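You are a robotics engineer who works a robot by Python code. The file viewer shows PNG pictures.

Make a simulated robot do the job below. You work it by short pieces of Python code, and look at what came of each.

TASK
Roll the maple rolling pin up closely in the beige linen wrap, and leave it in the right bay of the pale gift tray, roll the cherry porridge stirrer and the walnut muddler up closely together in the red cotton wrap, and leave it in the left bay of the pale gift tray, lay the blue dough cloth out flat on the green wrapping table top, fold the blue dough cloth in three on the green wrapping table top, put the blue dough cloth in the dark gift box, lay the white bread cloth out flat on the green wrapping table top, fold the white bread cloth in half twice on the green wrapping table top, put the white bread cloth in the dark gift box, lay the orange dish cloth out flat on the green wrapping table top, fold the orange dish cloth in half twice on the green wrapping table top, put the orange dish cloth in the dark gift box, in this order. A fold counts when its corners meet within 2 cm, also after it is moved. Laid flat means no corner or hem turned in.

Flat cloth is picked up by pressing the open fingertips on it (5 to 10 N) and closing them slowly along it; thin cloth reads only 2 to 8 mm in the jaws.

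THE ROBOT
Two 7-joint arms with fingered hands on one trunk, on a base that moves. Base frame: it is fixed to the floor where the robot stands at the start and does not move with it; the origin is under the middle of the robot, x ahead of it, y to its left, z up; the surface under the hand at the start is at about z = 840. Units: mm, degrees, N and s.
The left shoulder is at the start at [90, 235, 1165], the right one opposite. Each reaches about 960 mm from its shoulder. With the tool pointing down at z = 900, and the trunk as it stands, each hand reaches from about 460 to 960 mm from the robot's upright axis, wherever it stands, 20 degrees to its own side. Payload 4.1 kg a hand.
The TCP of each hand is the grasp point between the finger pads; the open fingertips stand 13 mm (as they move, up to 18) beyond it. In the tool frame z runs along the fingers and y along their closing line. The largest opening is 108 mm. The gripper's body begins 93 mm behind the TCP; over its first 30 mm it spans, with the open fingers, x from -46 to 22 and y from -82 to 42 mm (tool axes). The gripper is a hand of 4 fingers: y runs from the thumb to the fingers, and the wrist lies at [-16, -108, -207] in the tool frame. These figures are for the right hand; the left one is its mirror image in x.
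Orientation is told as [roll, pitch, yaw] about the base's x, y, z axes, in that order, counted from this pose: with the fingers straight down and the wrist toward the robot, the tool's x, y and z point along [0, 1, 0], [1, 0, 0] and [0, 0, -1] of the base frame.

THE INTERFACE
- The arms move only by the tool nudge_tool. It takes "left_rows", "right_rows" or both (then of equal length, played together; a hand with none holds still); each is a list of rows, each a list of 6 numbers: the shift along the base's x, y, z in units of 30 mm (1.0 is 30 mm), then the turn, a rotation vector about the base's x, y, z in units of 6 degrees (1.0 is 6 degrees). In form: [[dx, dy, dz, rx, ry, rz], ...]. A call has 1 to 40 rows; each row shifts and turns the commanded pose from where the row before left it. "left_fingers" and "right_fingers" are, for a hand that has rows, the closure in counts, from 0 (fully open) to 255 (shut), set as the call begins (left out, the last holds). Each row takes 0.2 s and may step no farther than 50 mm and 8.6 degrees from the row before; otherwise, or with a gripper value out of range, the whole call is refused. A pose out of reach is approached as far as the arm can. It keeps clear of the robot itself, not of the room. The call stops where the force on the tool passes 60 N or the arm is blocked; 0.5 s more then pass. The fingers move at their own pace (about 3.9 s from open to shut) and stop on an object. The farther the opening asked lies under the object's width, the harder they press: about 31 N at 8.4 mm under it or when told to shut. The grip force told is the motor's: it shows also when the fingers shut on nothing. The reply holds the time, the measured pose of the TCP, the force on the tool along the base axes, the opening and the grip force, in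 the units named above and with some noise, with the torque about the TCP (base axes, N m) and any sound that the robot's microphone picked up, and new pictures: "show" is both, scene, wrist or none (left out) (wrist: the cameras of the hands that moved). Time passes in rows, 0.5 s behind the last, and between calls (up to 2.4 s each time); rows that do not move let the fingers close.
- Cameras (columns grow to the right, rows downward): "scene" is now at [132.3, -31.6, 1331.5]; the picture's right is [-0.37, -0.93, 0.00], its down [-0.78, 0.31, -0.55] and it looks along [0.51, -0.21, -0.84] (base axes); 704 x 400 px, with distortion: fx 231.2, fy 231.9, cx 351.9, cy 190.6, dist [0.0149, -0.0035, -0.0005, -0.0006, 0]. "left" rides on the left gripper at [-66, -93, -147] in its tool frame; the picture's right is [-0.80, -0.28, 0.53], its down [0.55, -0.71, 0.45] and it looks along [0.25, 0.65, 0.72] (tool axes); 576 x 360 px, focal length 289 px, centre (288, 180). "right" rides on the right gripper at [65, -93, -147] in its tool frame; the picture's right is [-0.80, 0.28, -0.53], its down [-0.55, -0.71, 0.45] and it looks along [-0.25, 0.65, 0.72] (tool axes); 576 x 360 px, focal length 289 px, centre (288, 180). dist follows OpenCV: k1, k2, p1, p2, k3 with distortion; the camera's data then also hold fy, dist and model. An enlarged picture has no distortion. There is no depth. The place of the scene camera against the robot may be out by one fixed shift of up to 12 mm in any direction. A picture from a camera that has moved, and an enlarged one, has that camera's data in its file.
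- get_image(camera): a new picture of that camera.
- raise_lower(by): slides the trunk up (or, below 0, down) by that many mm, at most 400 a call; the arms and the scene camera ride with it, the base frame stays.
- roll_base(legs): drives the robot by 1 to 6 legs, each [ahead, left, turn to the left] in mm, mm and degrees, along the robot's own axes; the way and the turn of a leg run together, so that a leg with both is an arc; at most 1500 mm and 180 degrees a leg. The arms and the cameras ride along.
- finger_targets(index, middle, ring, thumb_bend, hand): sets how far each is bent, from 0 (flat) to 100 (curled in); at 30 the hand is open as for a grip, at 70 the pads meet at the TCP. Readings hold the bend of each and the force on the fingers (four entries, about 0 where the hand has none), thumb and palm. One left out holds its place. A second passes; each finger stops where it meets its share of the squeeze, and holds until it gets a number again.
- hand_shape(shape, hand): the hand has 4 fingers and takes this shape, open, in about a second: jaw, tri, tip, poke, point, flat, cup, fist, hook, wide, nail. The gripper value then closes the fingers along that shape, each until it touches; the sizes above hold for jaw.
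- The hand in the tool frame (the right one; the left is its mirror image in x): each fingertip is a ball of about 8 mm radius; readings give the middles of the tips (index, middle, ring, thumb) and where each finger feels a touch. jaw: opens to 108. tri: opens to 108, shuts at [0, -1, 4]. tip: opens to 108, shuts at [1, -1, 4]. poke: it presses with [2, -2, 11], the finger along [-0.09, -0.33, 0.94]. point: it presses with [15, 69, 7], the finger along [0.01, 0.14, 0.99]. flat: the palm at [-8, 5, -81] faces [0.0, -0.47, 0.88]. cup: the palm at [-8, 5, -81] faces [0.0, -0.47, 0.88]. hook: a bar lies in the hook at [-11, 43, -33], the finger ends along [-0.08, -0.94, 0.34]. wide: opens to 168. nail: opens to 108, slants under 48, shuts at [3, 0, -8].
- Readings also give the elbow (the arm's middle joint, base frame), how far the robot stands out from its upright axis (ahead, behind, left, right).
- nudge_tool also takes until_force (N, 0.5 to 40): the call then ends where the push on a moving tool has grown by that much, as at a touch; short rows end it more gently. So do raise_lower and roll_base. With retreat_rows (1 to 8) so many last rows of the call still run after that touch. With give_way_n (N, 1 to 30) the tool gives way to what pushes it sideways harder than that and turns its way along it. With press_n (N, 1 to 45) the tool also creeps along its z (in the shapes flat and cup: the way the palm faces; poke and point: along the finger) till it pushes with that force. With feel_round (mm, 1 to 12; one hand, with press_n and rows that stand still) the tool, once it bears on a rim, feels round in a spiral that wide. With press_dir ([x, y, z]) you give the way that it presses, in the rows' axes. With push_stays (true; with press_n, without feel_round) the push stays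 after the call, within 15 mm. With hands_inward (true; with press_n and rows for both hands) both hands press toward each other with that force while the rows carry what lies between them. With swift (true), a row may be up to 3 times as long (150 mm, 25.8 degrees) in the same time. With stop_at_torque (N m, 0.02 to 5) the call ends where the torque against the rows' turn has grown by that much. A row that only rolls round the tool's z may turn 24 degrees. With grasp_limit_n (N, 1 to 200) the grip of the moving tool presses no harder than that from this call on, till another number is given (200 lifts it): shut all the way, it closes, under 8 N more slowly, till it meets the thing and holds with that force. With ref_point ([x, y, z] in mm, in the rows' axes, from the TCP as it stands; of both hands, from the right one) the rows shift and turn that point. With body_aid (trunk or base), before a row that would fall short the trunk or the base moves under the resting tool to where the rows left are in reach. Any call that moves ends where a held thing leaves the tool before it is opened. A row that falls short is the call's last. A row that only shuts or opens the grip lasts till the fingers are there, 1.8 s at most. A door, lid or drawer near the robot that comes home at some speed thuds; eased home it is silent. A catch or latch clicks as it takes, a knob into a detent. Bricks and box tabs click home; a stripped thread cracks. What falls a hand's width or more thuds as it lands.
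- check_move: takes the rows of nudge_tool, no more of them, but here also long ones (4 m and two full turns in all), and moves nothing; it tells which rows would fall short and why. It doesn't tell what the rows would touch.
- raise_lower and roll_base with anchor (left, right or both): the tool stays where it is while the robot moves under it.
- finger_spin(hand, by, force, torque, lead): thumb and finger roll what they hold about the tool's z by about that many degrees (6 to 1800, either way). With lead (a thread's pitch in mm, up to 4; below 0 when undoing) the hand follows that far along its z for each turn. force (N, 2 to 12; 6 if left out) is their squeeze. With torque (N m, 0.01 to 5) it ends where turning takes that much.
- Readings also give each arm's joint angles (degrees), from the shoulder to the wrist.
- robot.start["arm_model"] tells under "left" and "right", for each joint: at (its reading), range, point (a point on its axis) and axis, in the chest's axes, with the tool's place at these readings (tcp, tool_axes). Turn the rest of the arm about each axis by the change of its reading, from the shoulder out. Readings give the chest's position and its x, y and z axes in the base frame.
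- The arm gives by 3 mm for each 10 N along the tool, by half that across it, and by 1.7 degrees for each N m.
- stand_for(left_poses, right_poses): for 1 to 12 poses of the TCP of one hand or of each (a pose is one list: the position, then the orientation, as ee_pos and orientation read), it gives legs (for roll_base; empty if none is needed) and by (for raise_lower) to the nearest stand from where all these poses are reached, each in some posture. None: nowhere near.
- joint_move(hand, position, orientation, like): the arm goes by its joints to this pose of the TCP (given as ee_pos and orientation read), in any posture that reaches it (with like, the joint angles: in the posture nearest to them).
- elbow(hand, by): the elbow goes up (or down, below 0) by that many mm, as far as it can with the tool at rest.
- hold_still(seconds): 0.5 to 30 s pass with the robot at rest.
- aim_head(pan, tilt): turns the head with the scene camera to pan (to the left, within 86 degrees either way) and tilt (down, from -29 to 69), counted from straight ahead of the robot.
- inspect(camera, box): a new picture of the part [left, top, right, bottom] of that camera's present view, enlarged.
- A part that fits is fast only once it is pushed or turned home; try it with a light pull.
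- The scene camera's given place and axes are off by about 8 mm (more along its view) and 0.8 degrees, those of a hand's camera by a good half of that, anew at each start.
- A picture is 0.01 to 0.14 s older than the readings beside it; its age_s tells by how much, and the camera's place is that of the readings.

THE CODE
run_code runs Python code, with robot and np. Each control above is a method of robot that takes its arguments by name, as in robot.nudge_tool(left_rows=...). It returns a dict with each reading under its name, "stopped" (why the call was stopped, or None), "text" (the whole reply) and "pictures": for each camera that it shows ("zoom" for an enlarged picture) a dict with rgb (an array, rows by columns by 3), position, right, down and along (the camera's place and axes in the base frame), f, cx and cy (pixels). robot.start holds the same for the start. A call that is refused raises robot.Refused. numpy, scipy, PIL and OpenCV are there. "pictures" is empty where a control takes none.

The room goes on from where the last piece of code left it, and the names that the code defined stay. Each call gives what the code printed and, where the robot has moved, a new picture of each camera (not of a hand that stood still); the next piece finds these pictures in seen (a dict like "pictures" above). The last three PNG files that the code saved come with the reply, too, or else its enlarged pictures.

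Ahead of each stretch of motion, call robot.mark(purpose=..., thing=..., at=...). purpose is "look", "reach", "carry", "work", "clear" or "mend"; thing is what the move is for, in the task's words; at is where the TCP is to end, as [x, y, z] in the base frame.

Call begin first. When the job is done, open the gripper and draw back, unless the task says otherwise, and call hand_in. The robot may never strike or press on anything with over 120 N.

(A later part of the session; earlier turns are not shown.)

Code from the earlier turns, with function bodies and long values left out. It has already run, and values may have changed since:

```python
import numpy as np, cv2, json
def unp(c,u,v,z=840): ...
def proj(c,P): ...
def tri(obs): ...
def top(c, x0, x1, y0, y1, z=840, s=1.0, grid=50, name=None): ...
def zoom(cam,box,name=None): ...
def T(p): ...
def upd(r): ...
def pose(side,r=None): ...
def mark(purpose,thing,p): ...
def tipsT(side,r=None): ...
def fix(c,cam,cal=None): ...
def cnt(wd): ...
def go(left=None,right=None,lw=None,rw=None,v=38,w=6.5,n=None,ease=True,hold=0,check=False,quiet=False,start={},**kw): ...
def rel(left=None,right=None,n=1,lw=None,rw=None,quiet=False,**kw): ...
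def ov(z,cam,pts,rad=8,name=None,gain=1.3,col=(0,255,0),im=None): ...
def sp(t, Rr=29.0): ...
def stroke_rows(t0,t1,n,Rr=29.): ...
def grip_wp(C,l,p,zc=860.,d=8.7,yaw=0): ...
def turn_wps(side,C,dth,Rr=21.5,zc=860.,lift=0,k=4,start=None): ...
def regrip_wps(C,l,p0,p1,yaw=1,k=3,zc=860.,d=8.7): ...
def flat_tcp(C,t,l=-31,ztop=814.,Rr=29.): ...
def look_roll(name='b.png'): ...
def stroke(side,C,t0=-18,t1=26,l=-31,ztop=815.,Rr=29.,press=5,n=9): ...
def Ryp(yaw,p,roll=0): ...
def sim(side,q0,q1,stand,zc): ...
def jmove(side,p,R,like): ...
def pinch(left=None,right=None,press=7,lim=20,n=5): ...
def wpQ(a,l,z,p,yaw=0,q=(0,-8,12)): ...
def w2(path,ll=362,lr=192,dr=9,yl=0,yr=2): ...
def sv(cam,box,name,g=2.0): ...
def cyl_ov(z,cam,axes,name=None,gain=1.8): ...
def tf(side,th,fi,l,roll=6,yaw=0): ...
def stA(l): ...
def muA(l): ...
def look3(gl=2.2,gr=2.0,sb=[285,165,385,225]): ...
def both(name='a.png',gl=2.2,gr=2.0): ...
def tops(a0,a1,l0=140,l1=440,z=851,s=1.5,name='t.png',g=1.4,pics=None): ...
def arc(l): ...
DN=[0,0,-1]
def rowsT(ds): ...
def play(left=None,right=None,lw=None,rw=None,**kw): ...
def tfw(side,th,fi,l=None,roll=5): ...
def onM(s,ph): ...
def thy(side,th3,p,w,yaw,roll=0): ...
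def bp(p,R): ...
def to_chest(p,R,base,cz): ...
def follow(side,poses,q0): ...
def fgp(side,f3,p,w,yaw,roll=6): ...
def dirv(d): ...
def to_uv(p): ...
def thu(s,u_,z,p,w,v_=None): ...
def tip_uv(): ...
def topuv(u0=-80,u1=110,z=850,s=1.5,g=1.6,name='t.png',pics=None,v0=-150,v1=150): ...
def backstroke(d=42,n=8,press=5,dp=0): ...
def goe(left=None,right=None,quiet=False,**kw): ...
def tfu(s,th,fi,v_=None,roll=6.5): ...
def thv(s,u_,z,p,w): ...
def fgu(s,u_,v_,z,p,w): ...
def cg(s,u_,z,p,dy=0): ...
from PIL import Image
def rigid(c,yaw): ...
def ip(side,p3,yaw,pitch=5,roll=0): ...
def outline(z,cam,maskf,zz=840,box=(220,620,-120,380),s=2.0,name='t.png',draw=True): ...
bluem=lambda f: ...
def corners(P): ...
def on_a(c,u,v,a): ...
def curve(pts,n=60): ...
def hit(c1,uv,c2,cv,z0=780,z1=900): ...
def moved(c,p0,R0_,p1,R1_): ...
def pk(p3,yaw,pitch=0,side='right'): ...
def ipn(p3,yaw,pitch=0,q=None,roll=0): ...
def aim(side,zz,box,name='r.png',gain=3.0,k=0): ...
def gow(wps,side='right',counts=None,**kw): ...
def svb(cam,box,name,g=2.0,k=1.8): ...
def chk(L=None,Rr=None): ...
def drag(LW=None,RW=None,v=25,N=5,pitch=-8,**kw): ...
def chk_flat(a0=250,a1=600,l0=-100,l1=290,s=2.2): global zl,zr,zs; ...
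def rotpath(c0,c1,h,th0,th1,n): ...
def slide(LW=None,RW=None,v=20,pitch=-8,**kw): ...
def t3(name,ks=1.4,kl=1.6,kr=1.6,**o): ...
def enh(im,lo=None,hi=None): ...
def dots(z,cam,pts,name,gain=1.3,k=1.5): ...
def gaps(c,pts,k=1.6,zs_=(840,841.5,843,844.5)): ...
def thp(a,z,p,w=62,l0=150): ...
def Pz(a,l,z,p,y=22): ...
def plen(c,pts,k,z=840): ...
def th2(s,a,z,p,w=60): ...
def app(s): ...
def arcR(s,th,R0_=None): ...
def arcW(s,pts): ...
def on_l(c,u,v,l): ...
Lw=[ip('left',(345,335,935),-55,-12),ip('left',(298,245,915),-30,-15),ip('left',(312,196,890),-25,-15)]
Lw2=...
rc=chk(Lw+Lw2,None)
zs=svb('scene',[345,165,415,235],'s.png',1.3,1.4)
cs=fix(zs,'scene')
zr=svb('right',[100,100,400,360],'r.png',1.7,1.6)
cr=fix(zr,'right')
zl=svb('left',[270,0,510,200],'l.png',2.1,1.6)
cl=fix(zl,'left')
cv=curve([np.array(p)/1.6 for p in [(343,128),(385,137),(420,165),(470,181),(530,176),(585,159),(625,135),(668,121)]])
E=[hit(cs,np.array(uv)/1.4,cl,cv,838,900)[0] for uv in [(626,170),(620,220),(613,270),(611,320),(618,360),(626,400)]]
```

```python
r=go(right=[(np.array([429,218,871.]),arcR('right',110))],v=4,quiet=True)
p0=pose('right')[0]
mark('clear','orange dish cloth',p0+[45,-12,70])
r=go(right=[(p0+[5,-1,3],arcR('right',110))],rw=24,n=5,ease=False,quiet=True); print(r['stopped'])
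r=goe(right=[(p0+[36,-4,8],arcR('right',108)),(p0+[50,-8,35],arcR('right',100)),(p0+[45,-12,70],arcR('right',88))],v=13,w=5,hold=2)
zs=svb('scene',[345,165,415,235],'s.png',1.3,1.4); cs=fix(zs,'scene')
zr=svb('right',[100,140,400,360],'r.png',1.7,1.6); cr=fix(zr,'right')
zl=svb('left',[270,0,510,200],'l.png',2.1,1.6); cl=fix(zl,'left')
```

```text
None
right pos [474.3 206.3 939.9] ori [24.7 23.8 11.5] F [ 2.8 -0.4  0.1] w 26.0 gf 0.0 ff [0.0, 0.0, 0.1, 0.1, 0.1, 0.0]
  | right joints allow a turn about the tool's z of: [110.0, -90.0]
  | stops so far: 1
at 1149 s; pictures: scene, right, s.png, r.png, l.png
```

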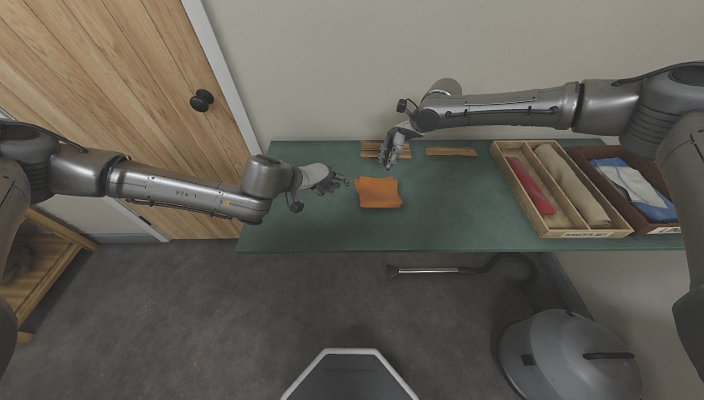

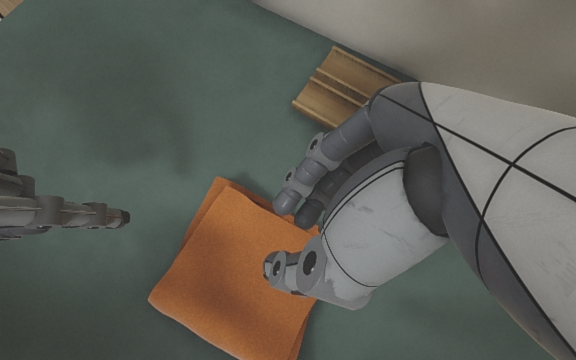

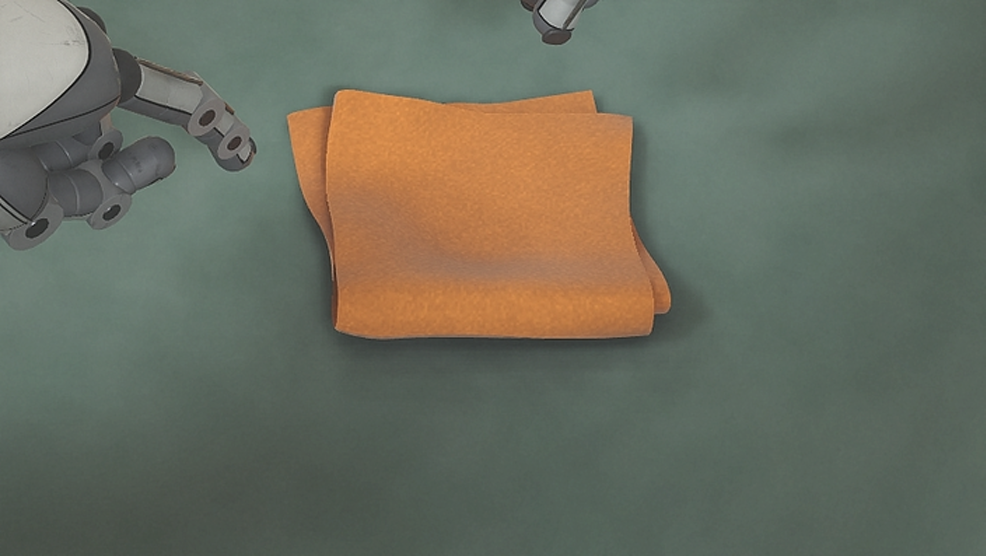

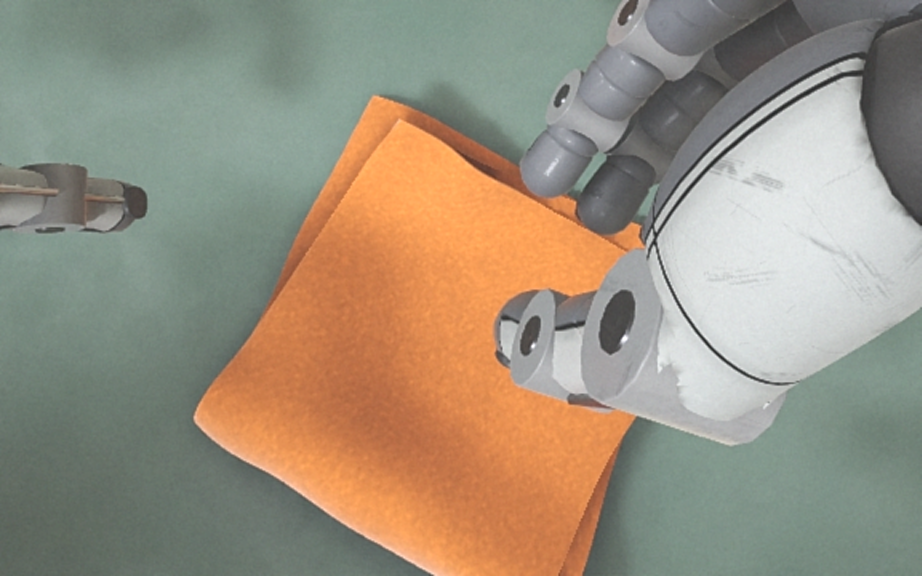

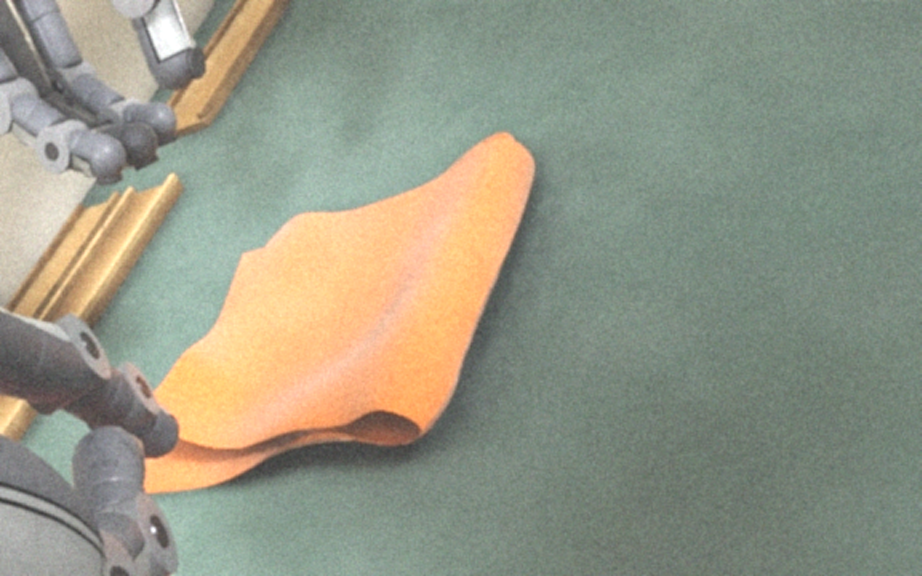

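```python
za=svb('scene',[385,170,405,200],'a.png',1.5,1.4); ca=fix(za,'scene')
top(cs,360,540,140,320,z=841,s=4.5,grid=10,name='t.png');
zl=svb('left',[290,55,350,105],'l.png',2.0,1.6); cl2=fix(zl,'left')
```

```text
at 1149 s; pictures: a.png, t.png, l.png
```

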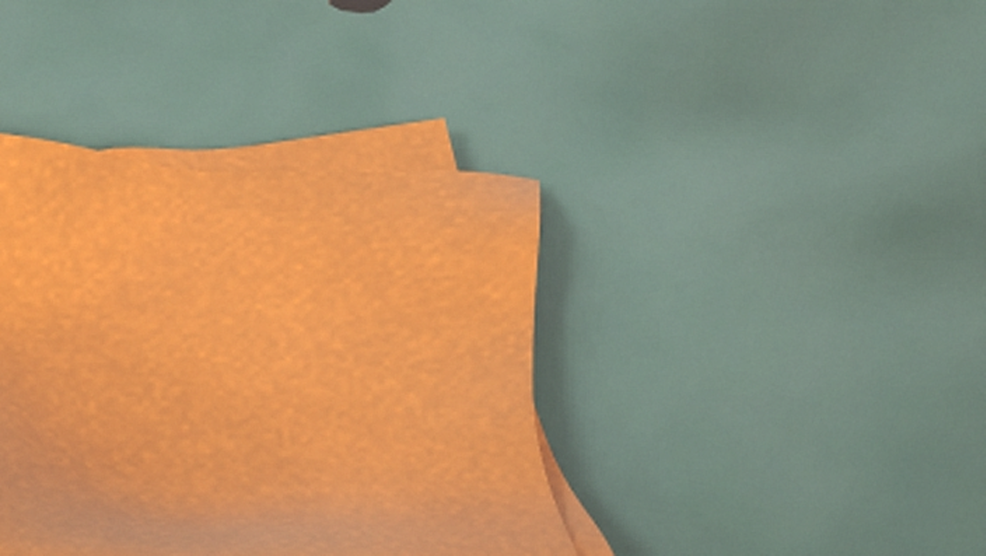

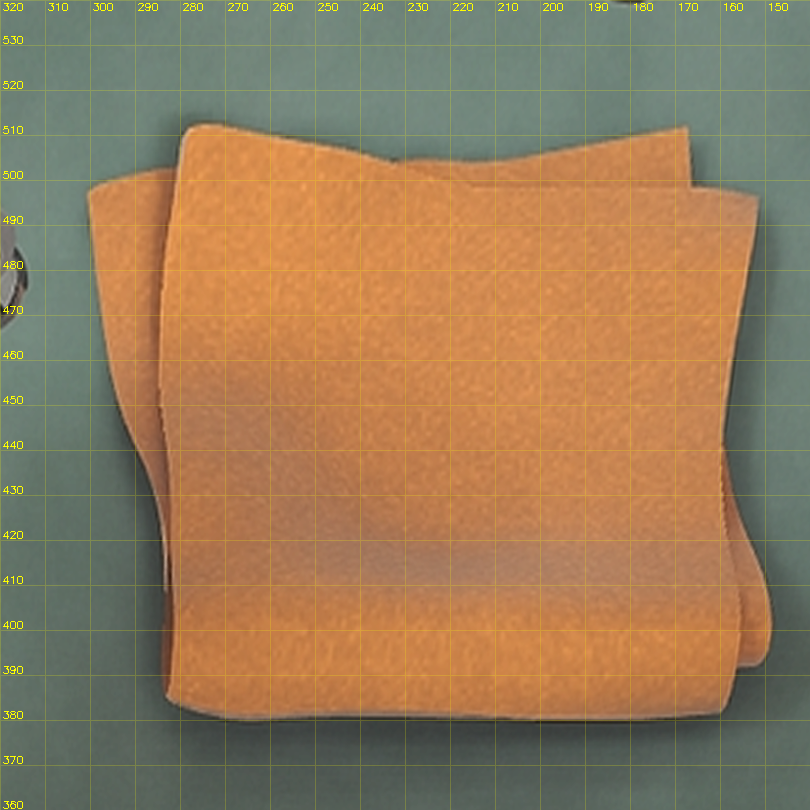

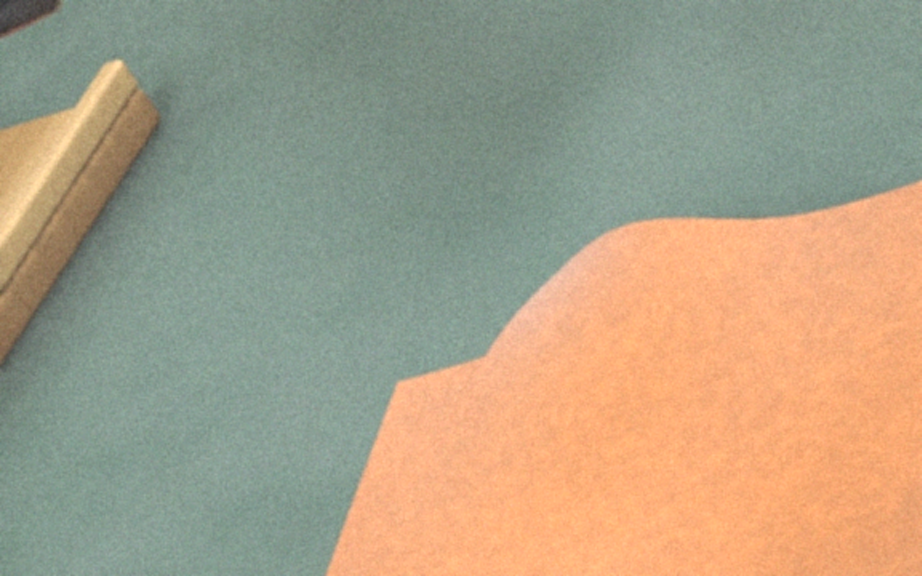

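```python
Rw=[ip('right',(500,150,925),35,-2),ip('right',(480,105,885),70,-18),ip('right',(478,100,868),78,-24)]
rc=chk(None,Rw)
mark('reach','orange dish cloth',Rw[-1][0])
if 'every row is in reach' in rc['text']:
    r=upd(robot.hand_shape(shape='point',hand='right'))
    r=goe(right=Rw,v=26,w=7.5,hold=1); print(T(r['right_elbow']).round())
zr=svb('right',[160,70,340,200],'r.png',1.8,1.6); cr=fix(zr,'right')
```

```text
every row is in reach
right pos [479.5  34.4 839. ] ori [ -0.1 -24.1  77.9] F [ 0.8 -0.7  1.1] w 103.7 gf 0.0 ff [0.0, 0.0, 0.0, 0.0, 0.0, 0.0]
  | right joints allow a turn about the tool's z of: [40.0, -50.0]
  | stops so far: 1
[ 199. -153. 1216.]
at 1154 s; pictures: scene, right, r.png
```

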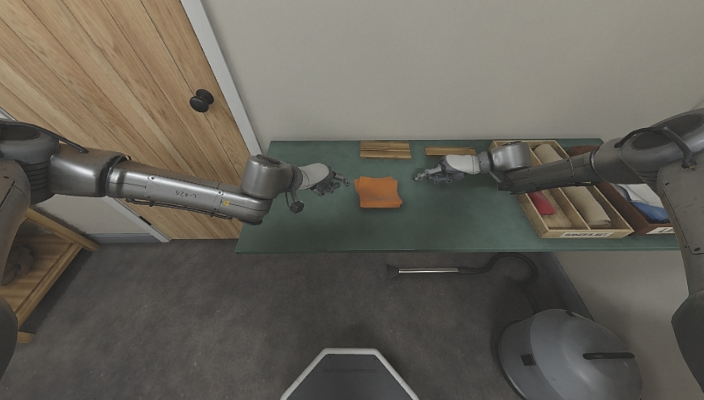

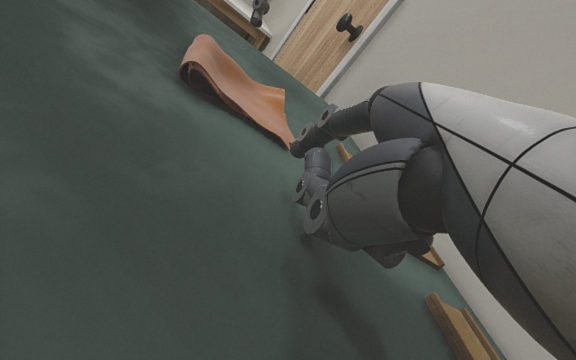

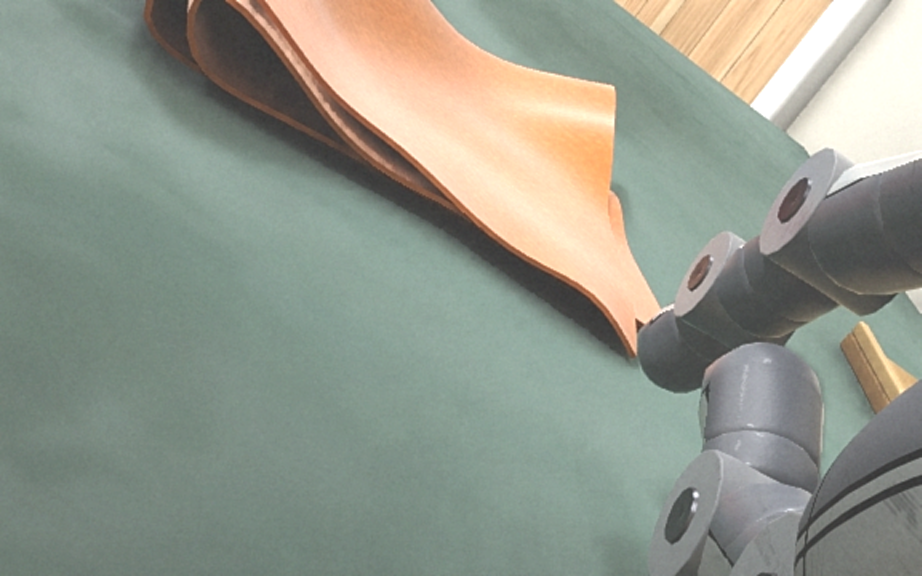

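```python
z1=svb('right',[235,95,305,160],'a.png',2.6,1.6); c1_=fix(z1,'right')
z2=svb('right',[170,40,260,125],'b.png',2.2,1.6); c2_=fix(z2,'right')
```

```text
at 1154 s; pictures: a.png, b.png
```

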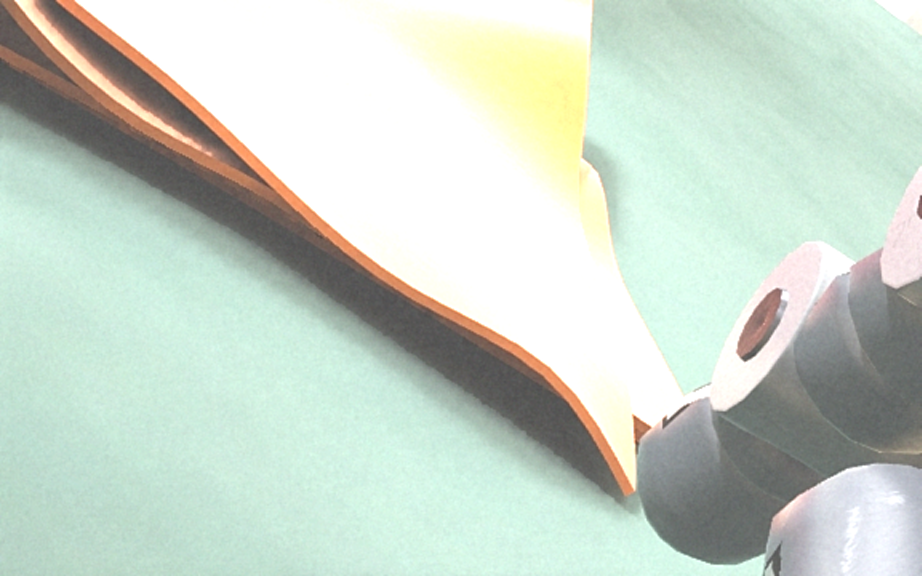

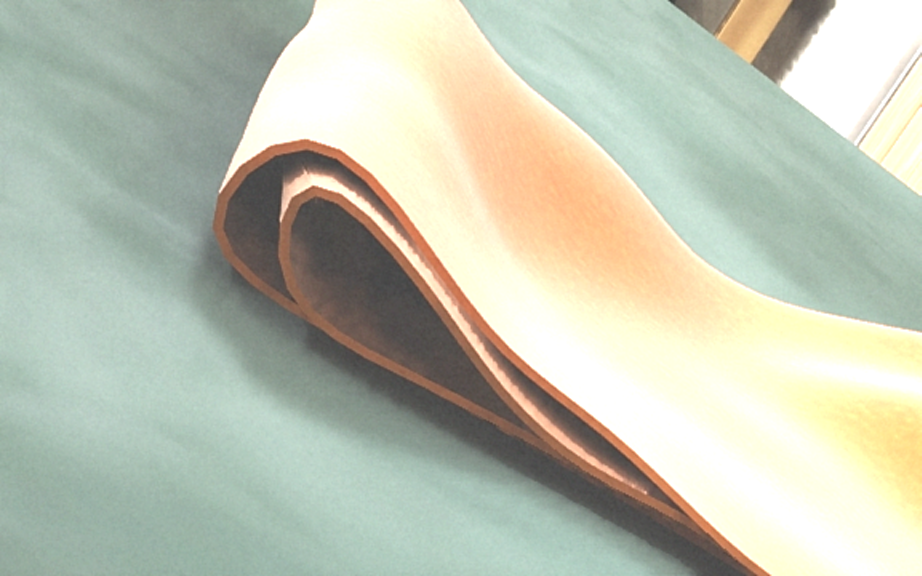

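```python
Rw=[ip('right',(520,140,876),80,-26)]
r=goe(right=Rw,v=14,hold=1)
c=fix(zoom('right',[0,0,576,360]),'right'); uv=proj(c,np.array([500,162,842.])); print(uv)
zr=svb('right',[uv[0]-40,uv[1]-28,uv[0]+40,uv[1]+28],'r.png',2.0,1.6); cr=fix(zr,'right')
```

```text
right pos [523.3  77.2 846.2] ori [  0.3 -26.1  79.7] F [ 0.8 -0.9 -1. ] w 103.7 gf 0.0 ff [0.1, 0.0, 0.1, 0.0, 0.0, 0.0]
  | right joints allow a turn about the tool's z of: [230.0, -20.0]
  | stops so far: 1
[249.63863752 154.26105867]
at 1156 s; pictures: scene, right, r.png
```

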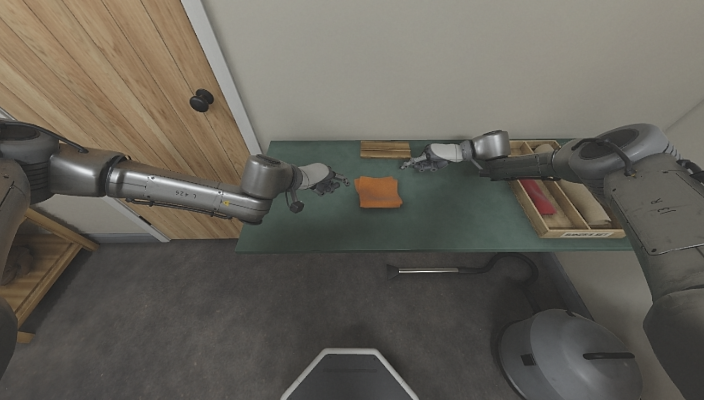

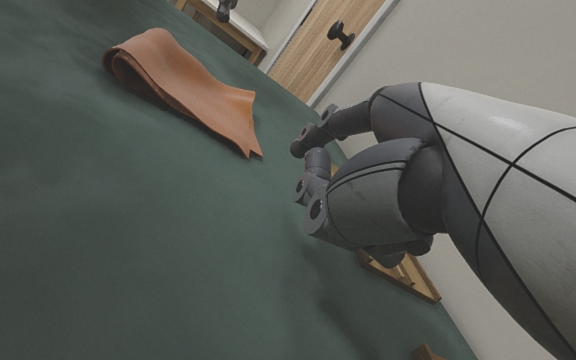

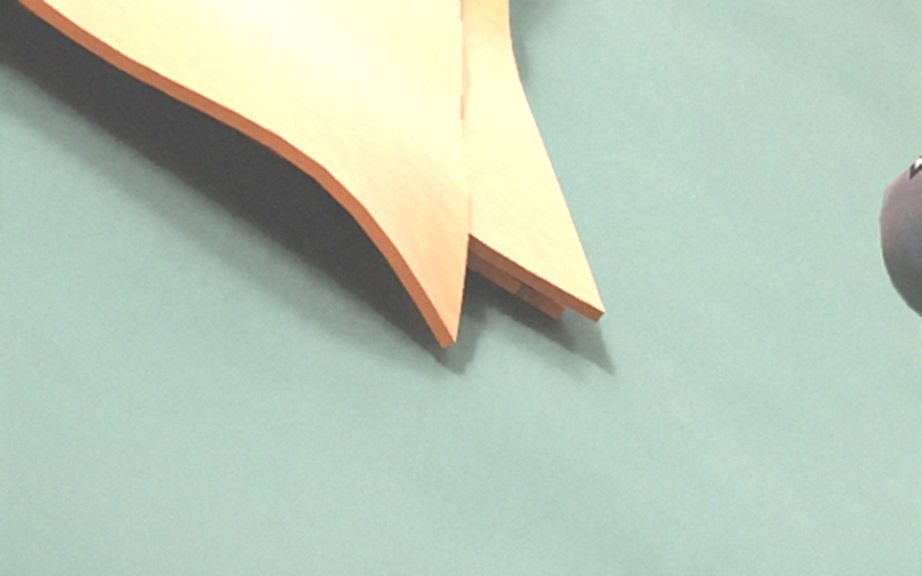

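```python
za=zoom('scene',[385,170,405,200]); ca=fix(za,'scene')
c3=tri([(ca,444/1.4,118/1.4),(cr,603/1.6,314/1.6)]); c4=tri([(ca,540/1.4,182/1.4),(cr,452/1.6,344/1.6)]); print(c3,c4)
c3=c3[0];c4=c4[0]
for l in (c3[1],c3[1]+3):
    c1=on_l(cr,562/1.6,314/1.6,l); c2=on_l(cr,520/1.6,289/1.6,l); print(c1.round(1),c2.round(1))
    P=[c1,c2,c3,c4]; print({f'{i+1}-{j+1}':round(float(np.linalg.norm(P[i]-P[j])),1) for i in range(4) for j in range(i+1,4)})
```

```text
(array([511.14745471, 167.22395443, 843.25734241]), [array([-0. , -5.3]), array([-10.2,   1.5])]) (array([497.17619665, 150.83382092, 841.12311279]), [array([-0.3, -5.7]), array([-11.9,   1.7])])
[509.3 167.2 842.3] [505.1 167.2 842.3]
{'1-2': 4.2, '1-3': 2.1, '1-4': 20.4, '2-3': 6.1, '2-4': 18.2, '3-4': 21.6}
[510.3 170.2 841.1] [506.  170.2 841.1]
{'1-2': 4.3, '1-3': 3.8, '1-4': 23.4, '2-3': 6.3, '2-4': 21.3, '3-4': 21.6}
at 1156 s; pictures: 1857_zoom.png
```

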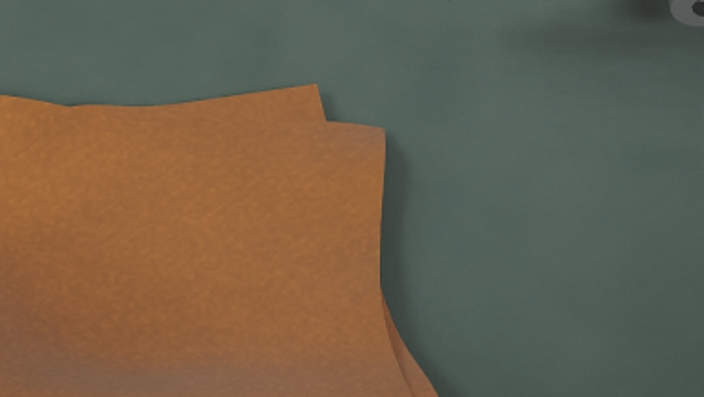

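```python
print('outer',[on_l(c2_,u/1.6,v/1.6,l).round(0).tolist() for u,v,l in [(270,293,163),(235,262,161),(218,225,160),(235,180,158),(270,152,157),(305,143,157),(345,160,157),(390,205,158),(440,275,160),(500,345,161)]])
print('inner',[on_l(c2_,u/1.6,v/1.6,l).round(0).tolist() for u,v,l in [(360,350,155),(305,310,152),(283,245,151),(315,190,151),(380,225,152),(440,305,155)]])
z=zoom('scene',[375,185,410,215]); Image.fromarray(np.clip(z['rgb']*1.5,0,255).astype(np.uint8)).save('s.png')
```

```text
outer [[392.0, 163.0, 841.0], [387.0, 161.0, 842.0], [384.0, 160.0, 845.0], [383.0, 158.0, 852.0], [385.0, 157.0, 857.0], [388.0, 157.0, 861.0], [392.0, 157.0, 862.0], [399.0, 158.0, 860.0], [408.0, 160.0, 855.0], [418.0, 161.0, 852.0]]
inner [[404.0, 155.0, 843.0], [396.0, 152.0, 845.0], [391.0, 151.0, 851.0], [391.0, 151.0, 858.0], [399.0, 152.0, 859.0], [409.0, 155.0, 854.0]]
at 1156 s; pictures: s.png
```

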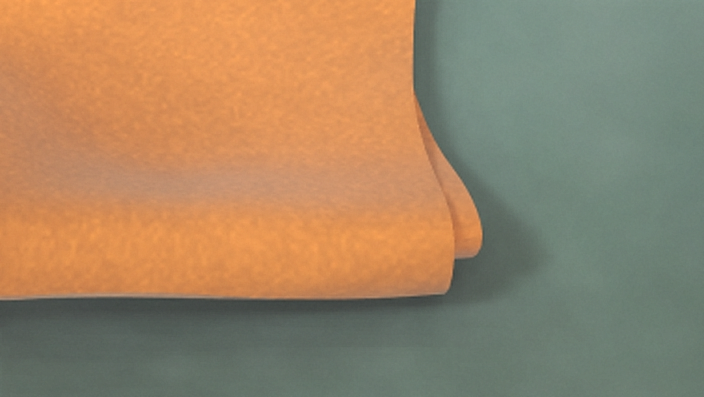

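```python
Rw=[ip('right',(450,125,888),68,-15),ip('right',(372,148,875),55,-8),ip('right',(367,171,851),50,-8)]
Rw2=[ip('right',(379,172,852),50,-8),ip('right',(383,172,861),50,-8),ip('right',(390,172,868),50,-8)]
mark('mend','orange dish cloth',Rw2[-1][0])
r=goe(right=Rw,v=24,quiet=True); print(r['stopped'])
r=goe(right=Rw2,v=4.5,hold=1); print(tipsT('right')[0].round(1))
zs=svb('scene',[345,160,425,225],'s.png',1.3,1.4); cs=fix(zs,'scene')
top(cs,360,540,130,320,z=841,s=4.5,grid=10,name='t.png');
zr=svb('right',[220,60,380,200],'r.png',1.8,1.6); cr=fix(zr,'right')
```

```text
None
right pos [357.8 110.1 858.1] ori [ 0.  -7.9 50. ] F [-1.1 -0.4  0. ] w 103.7 gf 0.0 ff [0.0, 0.1, 0.0, 0.0, 0.0, 0.0]
  | right joints allow a turn about the tool's z of: [140.0, -300.0]
  | stops so far: 1
[390.1 171.8 867.3]
at 1162 s; pictures: scene, right, s.png, t.png, r.png
```

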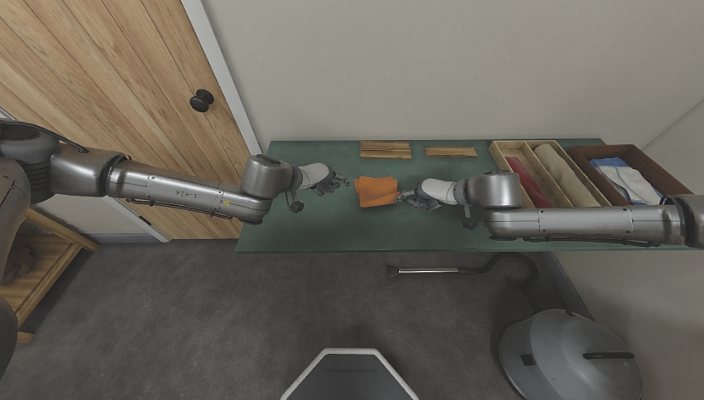

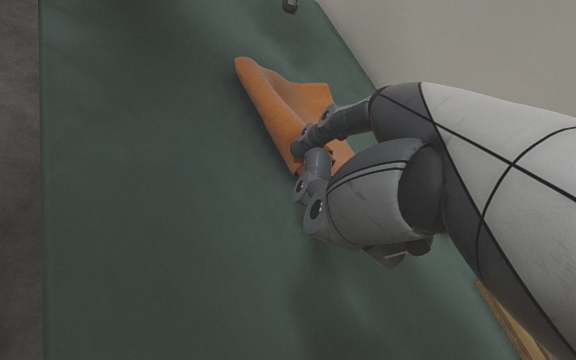

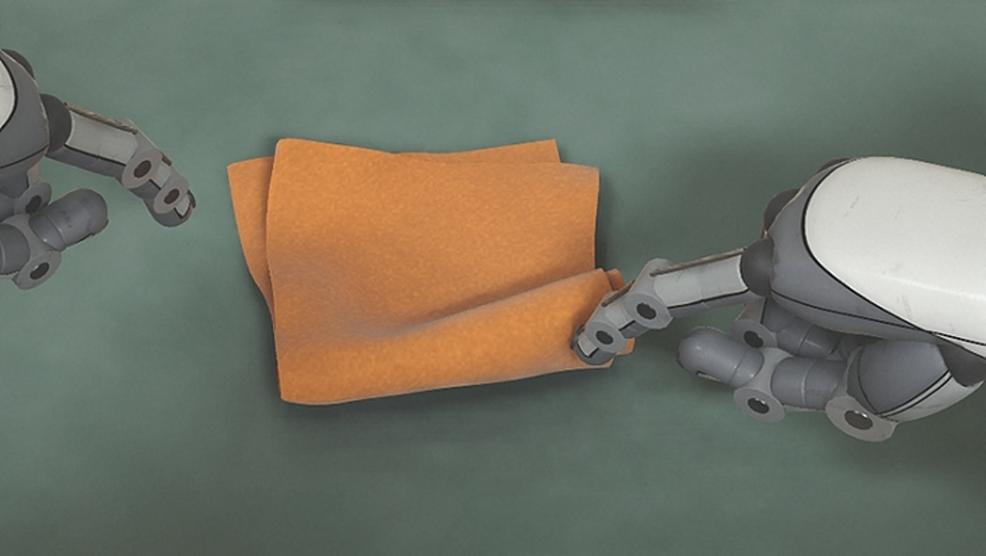

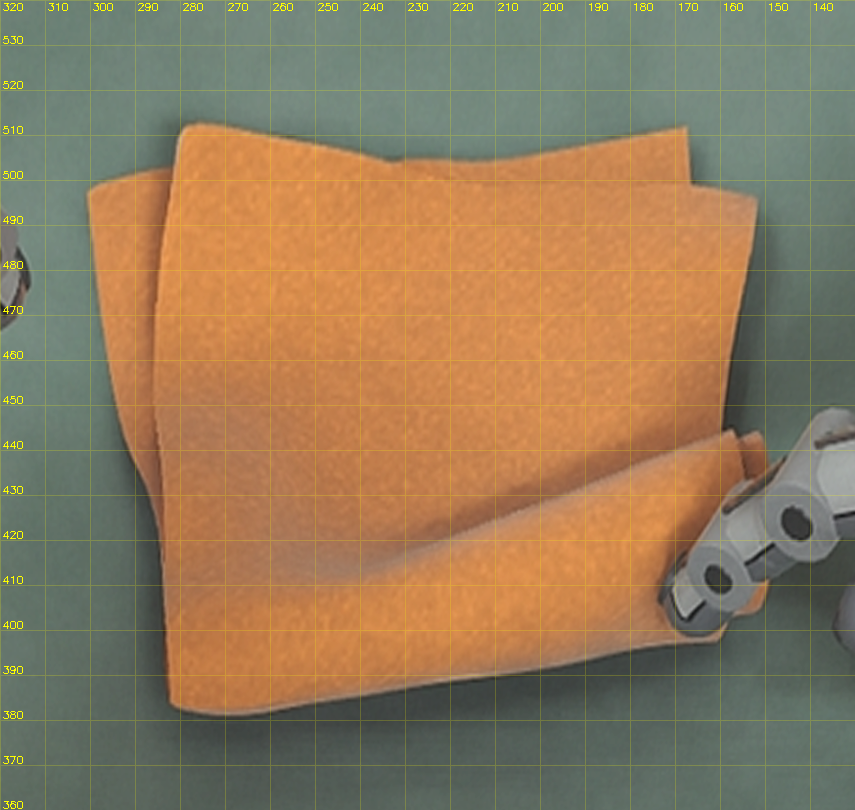

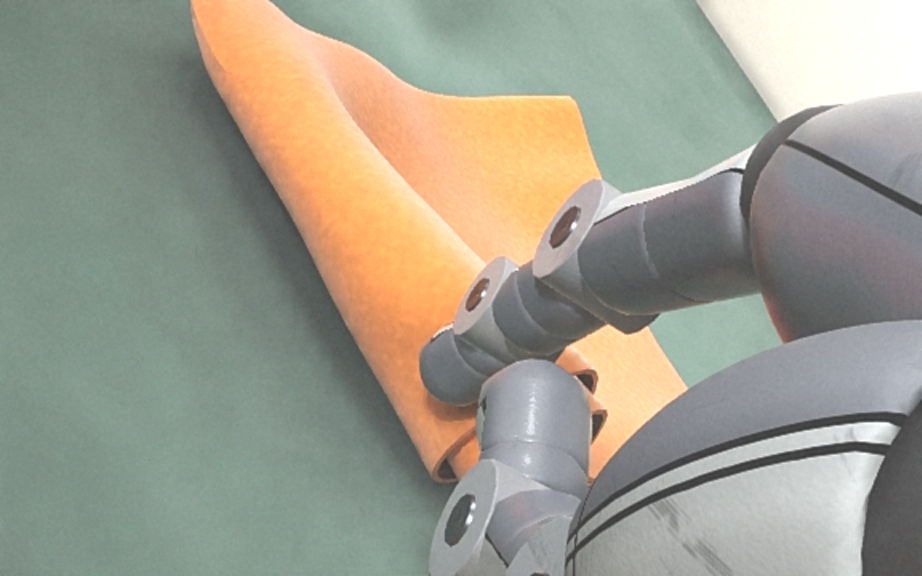

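```python
Rw=[ip('right',(384,170,878),50,-8),ip('right',(450,160,892),65,-8),ip('right',(509,171,875),78,-8),ip('right',(508,173,858),80,-8)]
Lw=[ip('left',(440,315,905),-55,-10),ip('left',(465,290,900),-68,-8),ip('left',(488,260,885),-80,-8),ip('left',(488,258,876),-82,-8)]
rc=chk(Lw,Rw)
mark('mend','orange dish cloth',Rw[-1][0])
r=goe(left=Lw,right=Rw,v=20,hold=1); print(tipsT('right')[0].round(1),tipsT('left')[0].round(1))
zs=svb('scene',[345,160,425,225],'s.png',1.3,1.4); cs=fix(zs,'scene')
zr=svb('right',[230,110,350,200],'r.png',1.8,1.6); cr=fix(zr,'right')
zl=svb('left',[240,60,460,240],'l.png',2.0,1.6); cl=fix(zl,'left')
```

```text
every row is in reach
left pos [494.1 328.1 865.4] ori [  0.1  -8.  -81.9] F [-0.7 -0.1  1.9] w 103.7 gf 0.0 ff [0.0, 0.1, 0.0, 0.1, 0.0, 0.0]
right pos [511.  104.  847.8] ori [ 0.  -8.3 80.1] F [ 0.  -0.1 -0.6] w 103.7 gf 0.1 ff [0.0, 0.0, 0.0, 0.0, 0.1, 0.1]
  | left joints allow a turn about the tool's z of: [50.0, -210.0]
  | right joints allow a turn about the tool's z of: [230.0, -40.0]
  | stops so far: 1
[507.6 172.4 858.1] [488.4 260.1 875.2]
at 1165 s; pictures: scene, right, left, s.png, r.png, l.png
```

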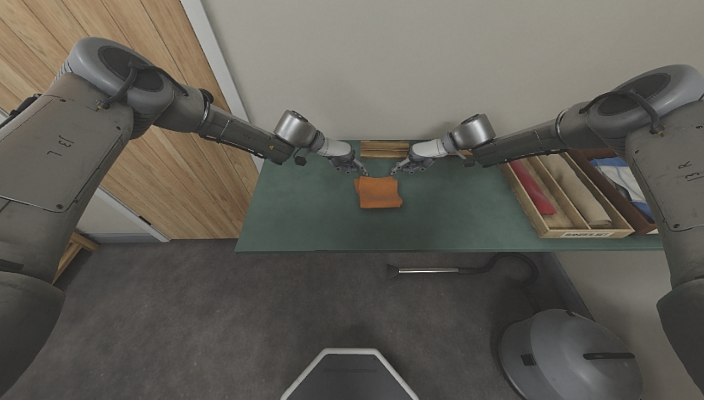

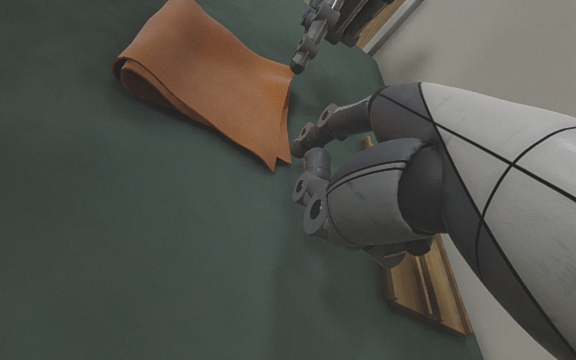

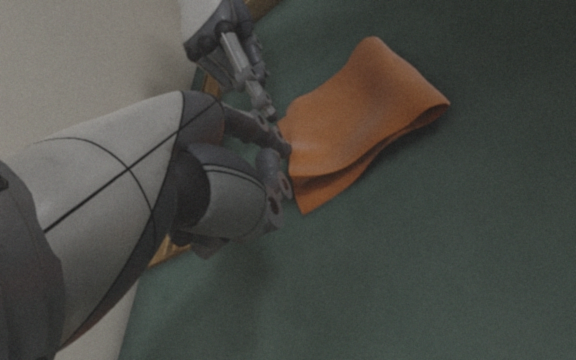

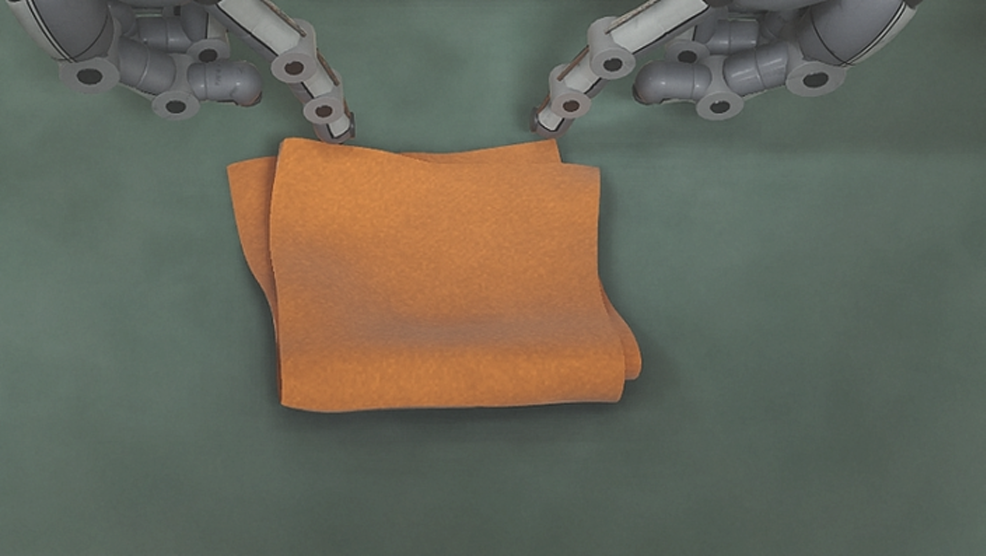

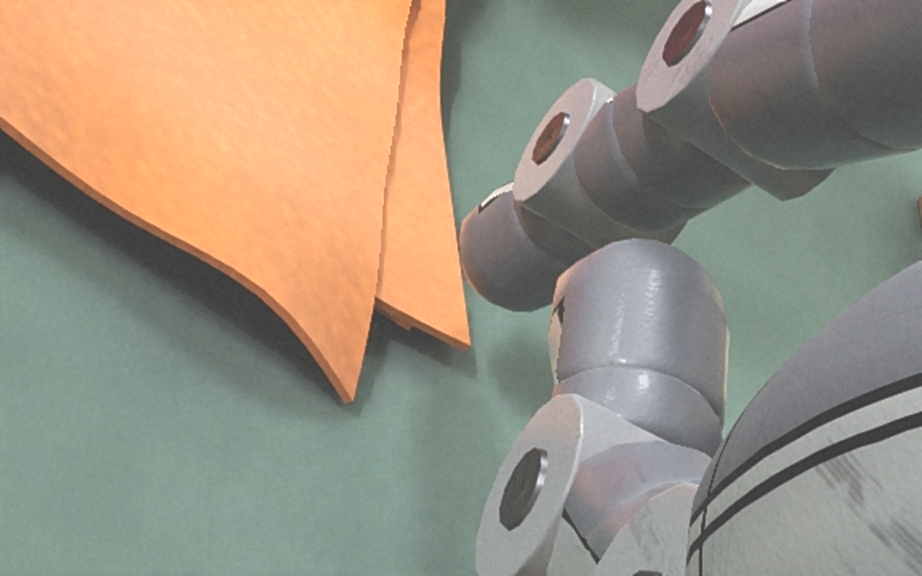

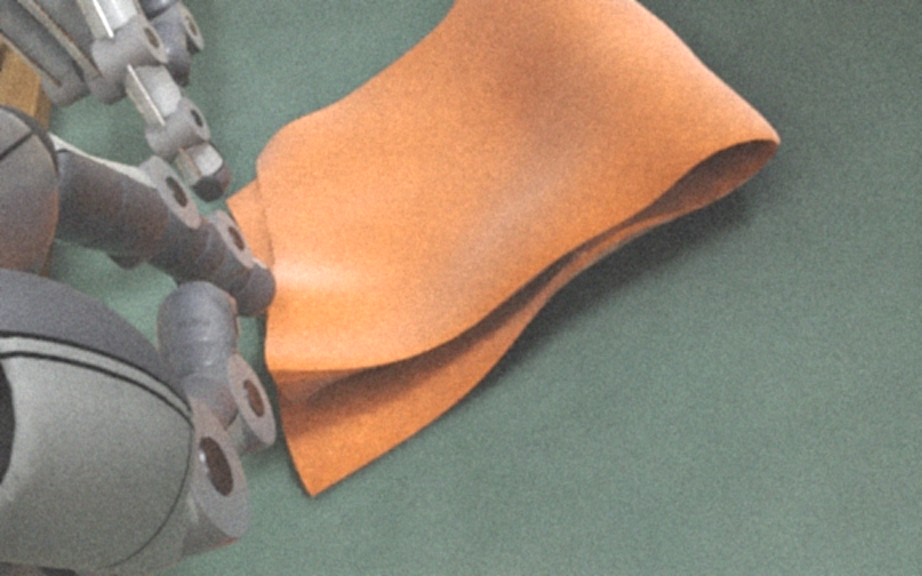

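```python
t3('flap spine end',s=(283,141),l=(274,372))
t3('base spine end',s=(228,165),l=(312,495))
cv=curve([np.array(p)/1.6 for p in [(274,372),(330,371),(390,363),(445,345),(495,305),(560,255),(640,205),(720,155)]])
for uv in [(274,170),(270,210),(273,260),(278,310)]: print('spine',hit(cs,np.array(uv)/1.4,cl,cv,838,900))
cv=curve([np.array(p)/1.6 for p in [(274,372),(265,345),(270,300),(274,280),(272,240),(262,200),(257,165)]])
for uv in [(300,139),(330,143),(370,148),(410,155),(450,164)]: print('far hem',hit(cs,np.array(uv)/1.4,cl,cv,838,900))
print('c3',unp(cr,469/1.6,345/1.6,843.5).round(1),unp(cs,555/1.4,139/1.4,843.5).round(1),'notch',unp(cr,376/1.6,298/1.6,843.5).round(1))
```

```text
flap spine end [490.7 278.8 862.1] [[-0.2, 0.8], [-1.1, -0.2]]
base spine end [496.9 300.  841. ] [[-0.4, 1.1], [-1.6, -0.4]]
spine (array([479.8, 282.3, 858. ]), np.float64(0.2))
spine (array([465. , 284.1, 851.5]), np.float64(0.3))
spine (array([440.6, 283.6, 851. ]), np.float64(0.3))
spine (array([413.3, 282.6, 855.5]), np.float64(0.4))
far hem (array([490.6, 272.1, 864. ]), np.float64(0.3))
far hem (array([487.1, 260.7, 865.5]), np.float64(0.1))
far hem (array([483.5, 245.4, 866.5]), np.float64(0.1))
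far hem (array([487.9, 228.9, 857.5]), np.float64(0.1))
far hem (array([494.8, 211.5, 844.5]), np.float64(0.1))
c3 [513.  169.4 843.5] [509.  167.8 843.5] notch [499.5 168.7 843.5]
at 1165 s; pictures: none, as the robot has not moved
```

```python
mark('mend','orange dish cloth',ip('left',(480,243,854),-82,-8)[0])
r=goe(left=[ip('left',(482,235,880),-82,-8),ip('left',(479,222,866),-82,-8)],right=[ip('right',(508,174,855),80,-8),ip('right',(508,174,851.5),80,-8)],v=12,quiet=True)
r=rel(right=(0,0,0),n=5,press_n=5,press_dir=DN); print(tipsT('right')[0].round(1))
r=goe(left=[ip('left',(479,223,854),-82,-8),ip('left',(480,241,854),-82,-8)],v=5,hold=1); print(tipsT('left')[0].round(1))
zs=svb('scene',[345,160,425,225],'s.png',1.3,1.4); cs=fix(zs,'scene')
zr=svb('right',[220,100,340,190],'r.png',1.8,1.6); cr=fix(zr,'right')
zl=svb('left',[240,60,460,240],'l.png',2.0,1.6); cl=fix(zl,'left')
```

```text
right pos [510.5 104.9 838.3] ori [ 0.  -8.1 80.1] F [-0.2 -1.6  4.6] w 0.0 gf 0.0 ff [0.0, 0.1, 0.0, 0.1, 0.0, 0.0]
  | right joints allow a turn about the tool's z of: [230.0, -40.0]
  | stops so far: 1
[507.5 174.4 847.6]
left pos [485.2 310.5 843.2] ori [  0.1  -8.  -81.9] F [-1.5 -1.5  2.4] w 0.0 gf 0.1 ff [0.0, 0.1, 0.1, 0.1, 0.0, 0.1]
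  | left joints allow a turn about the tool's z of: [50.0, -200.0]
  | stops so far: 1
[480.5 241.7 852.5]
at 1170 s; pictures: scene, right, left, s.png, r.png, l.png
```

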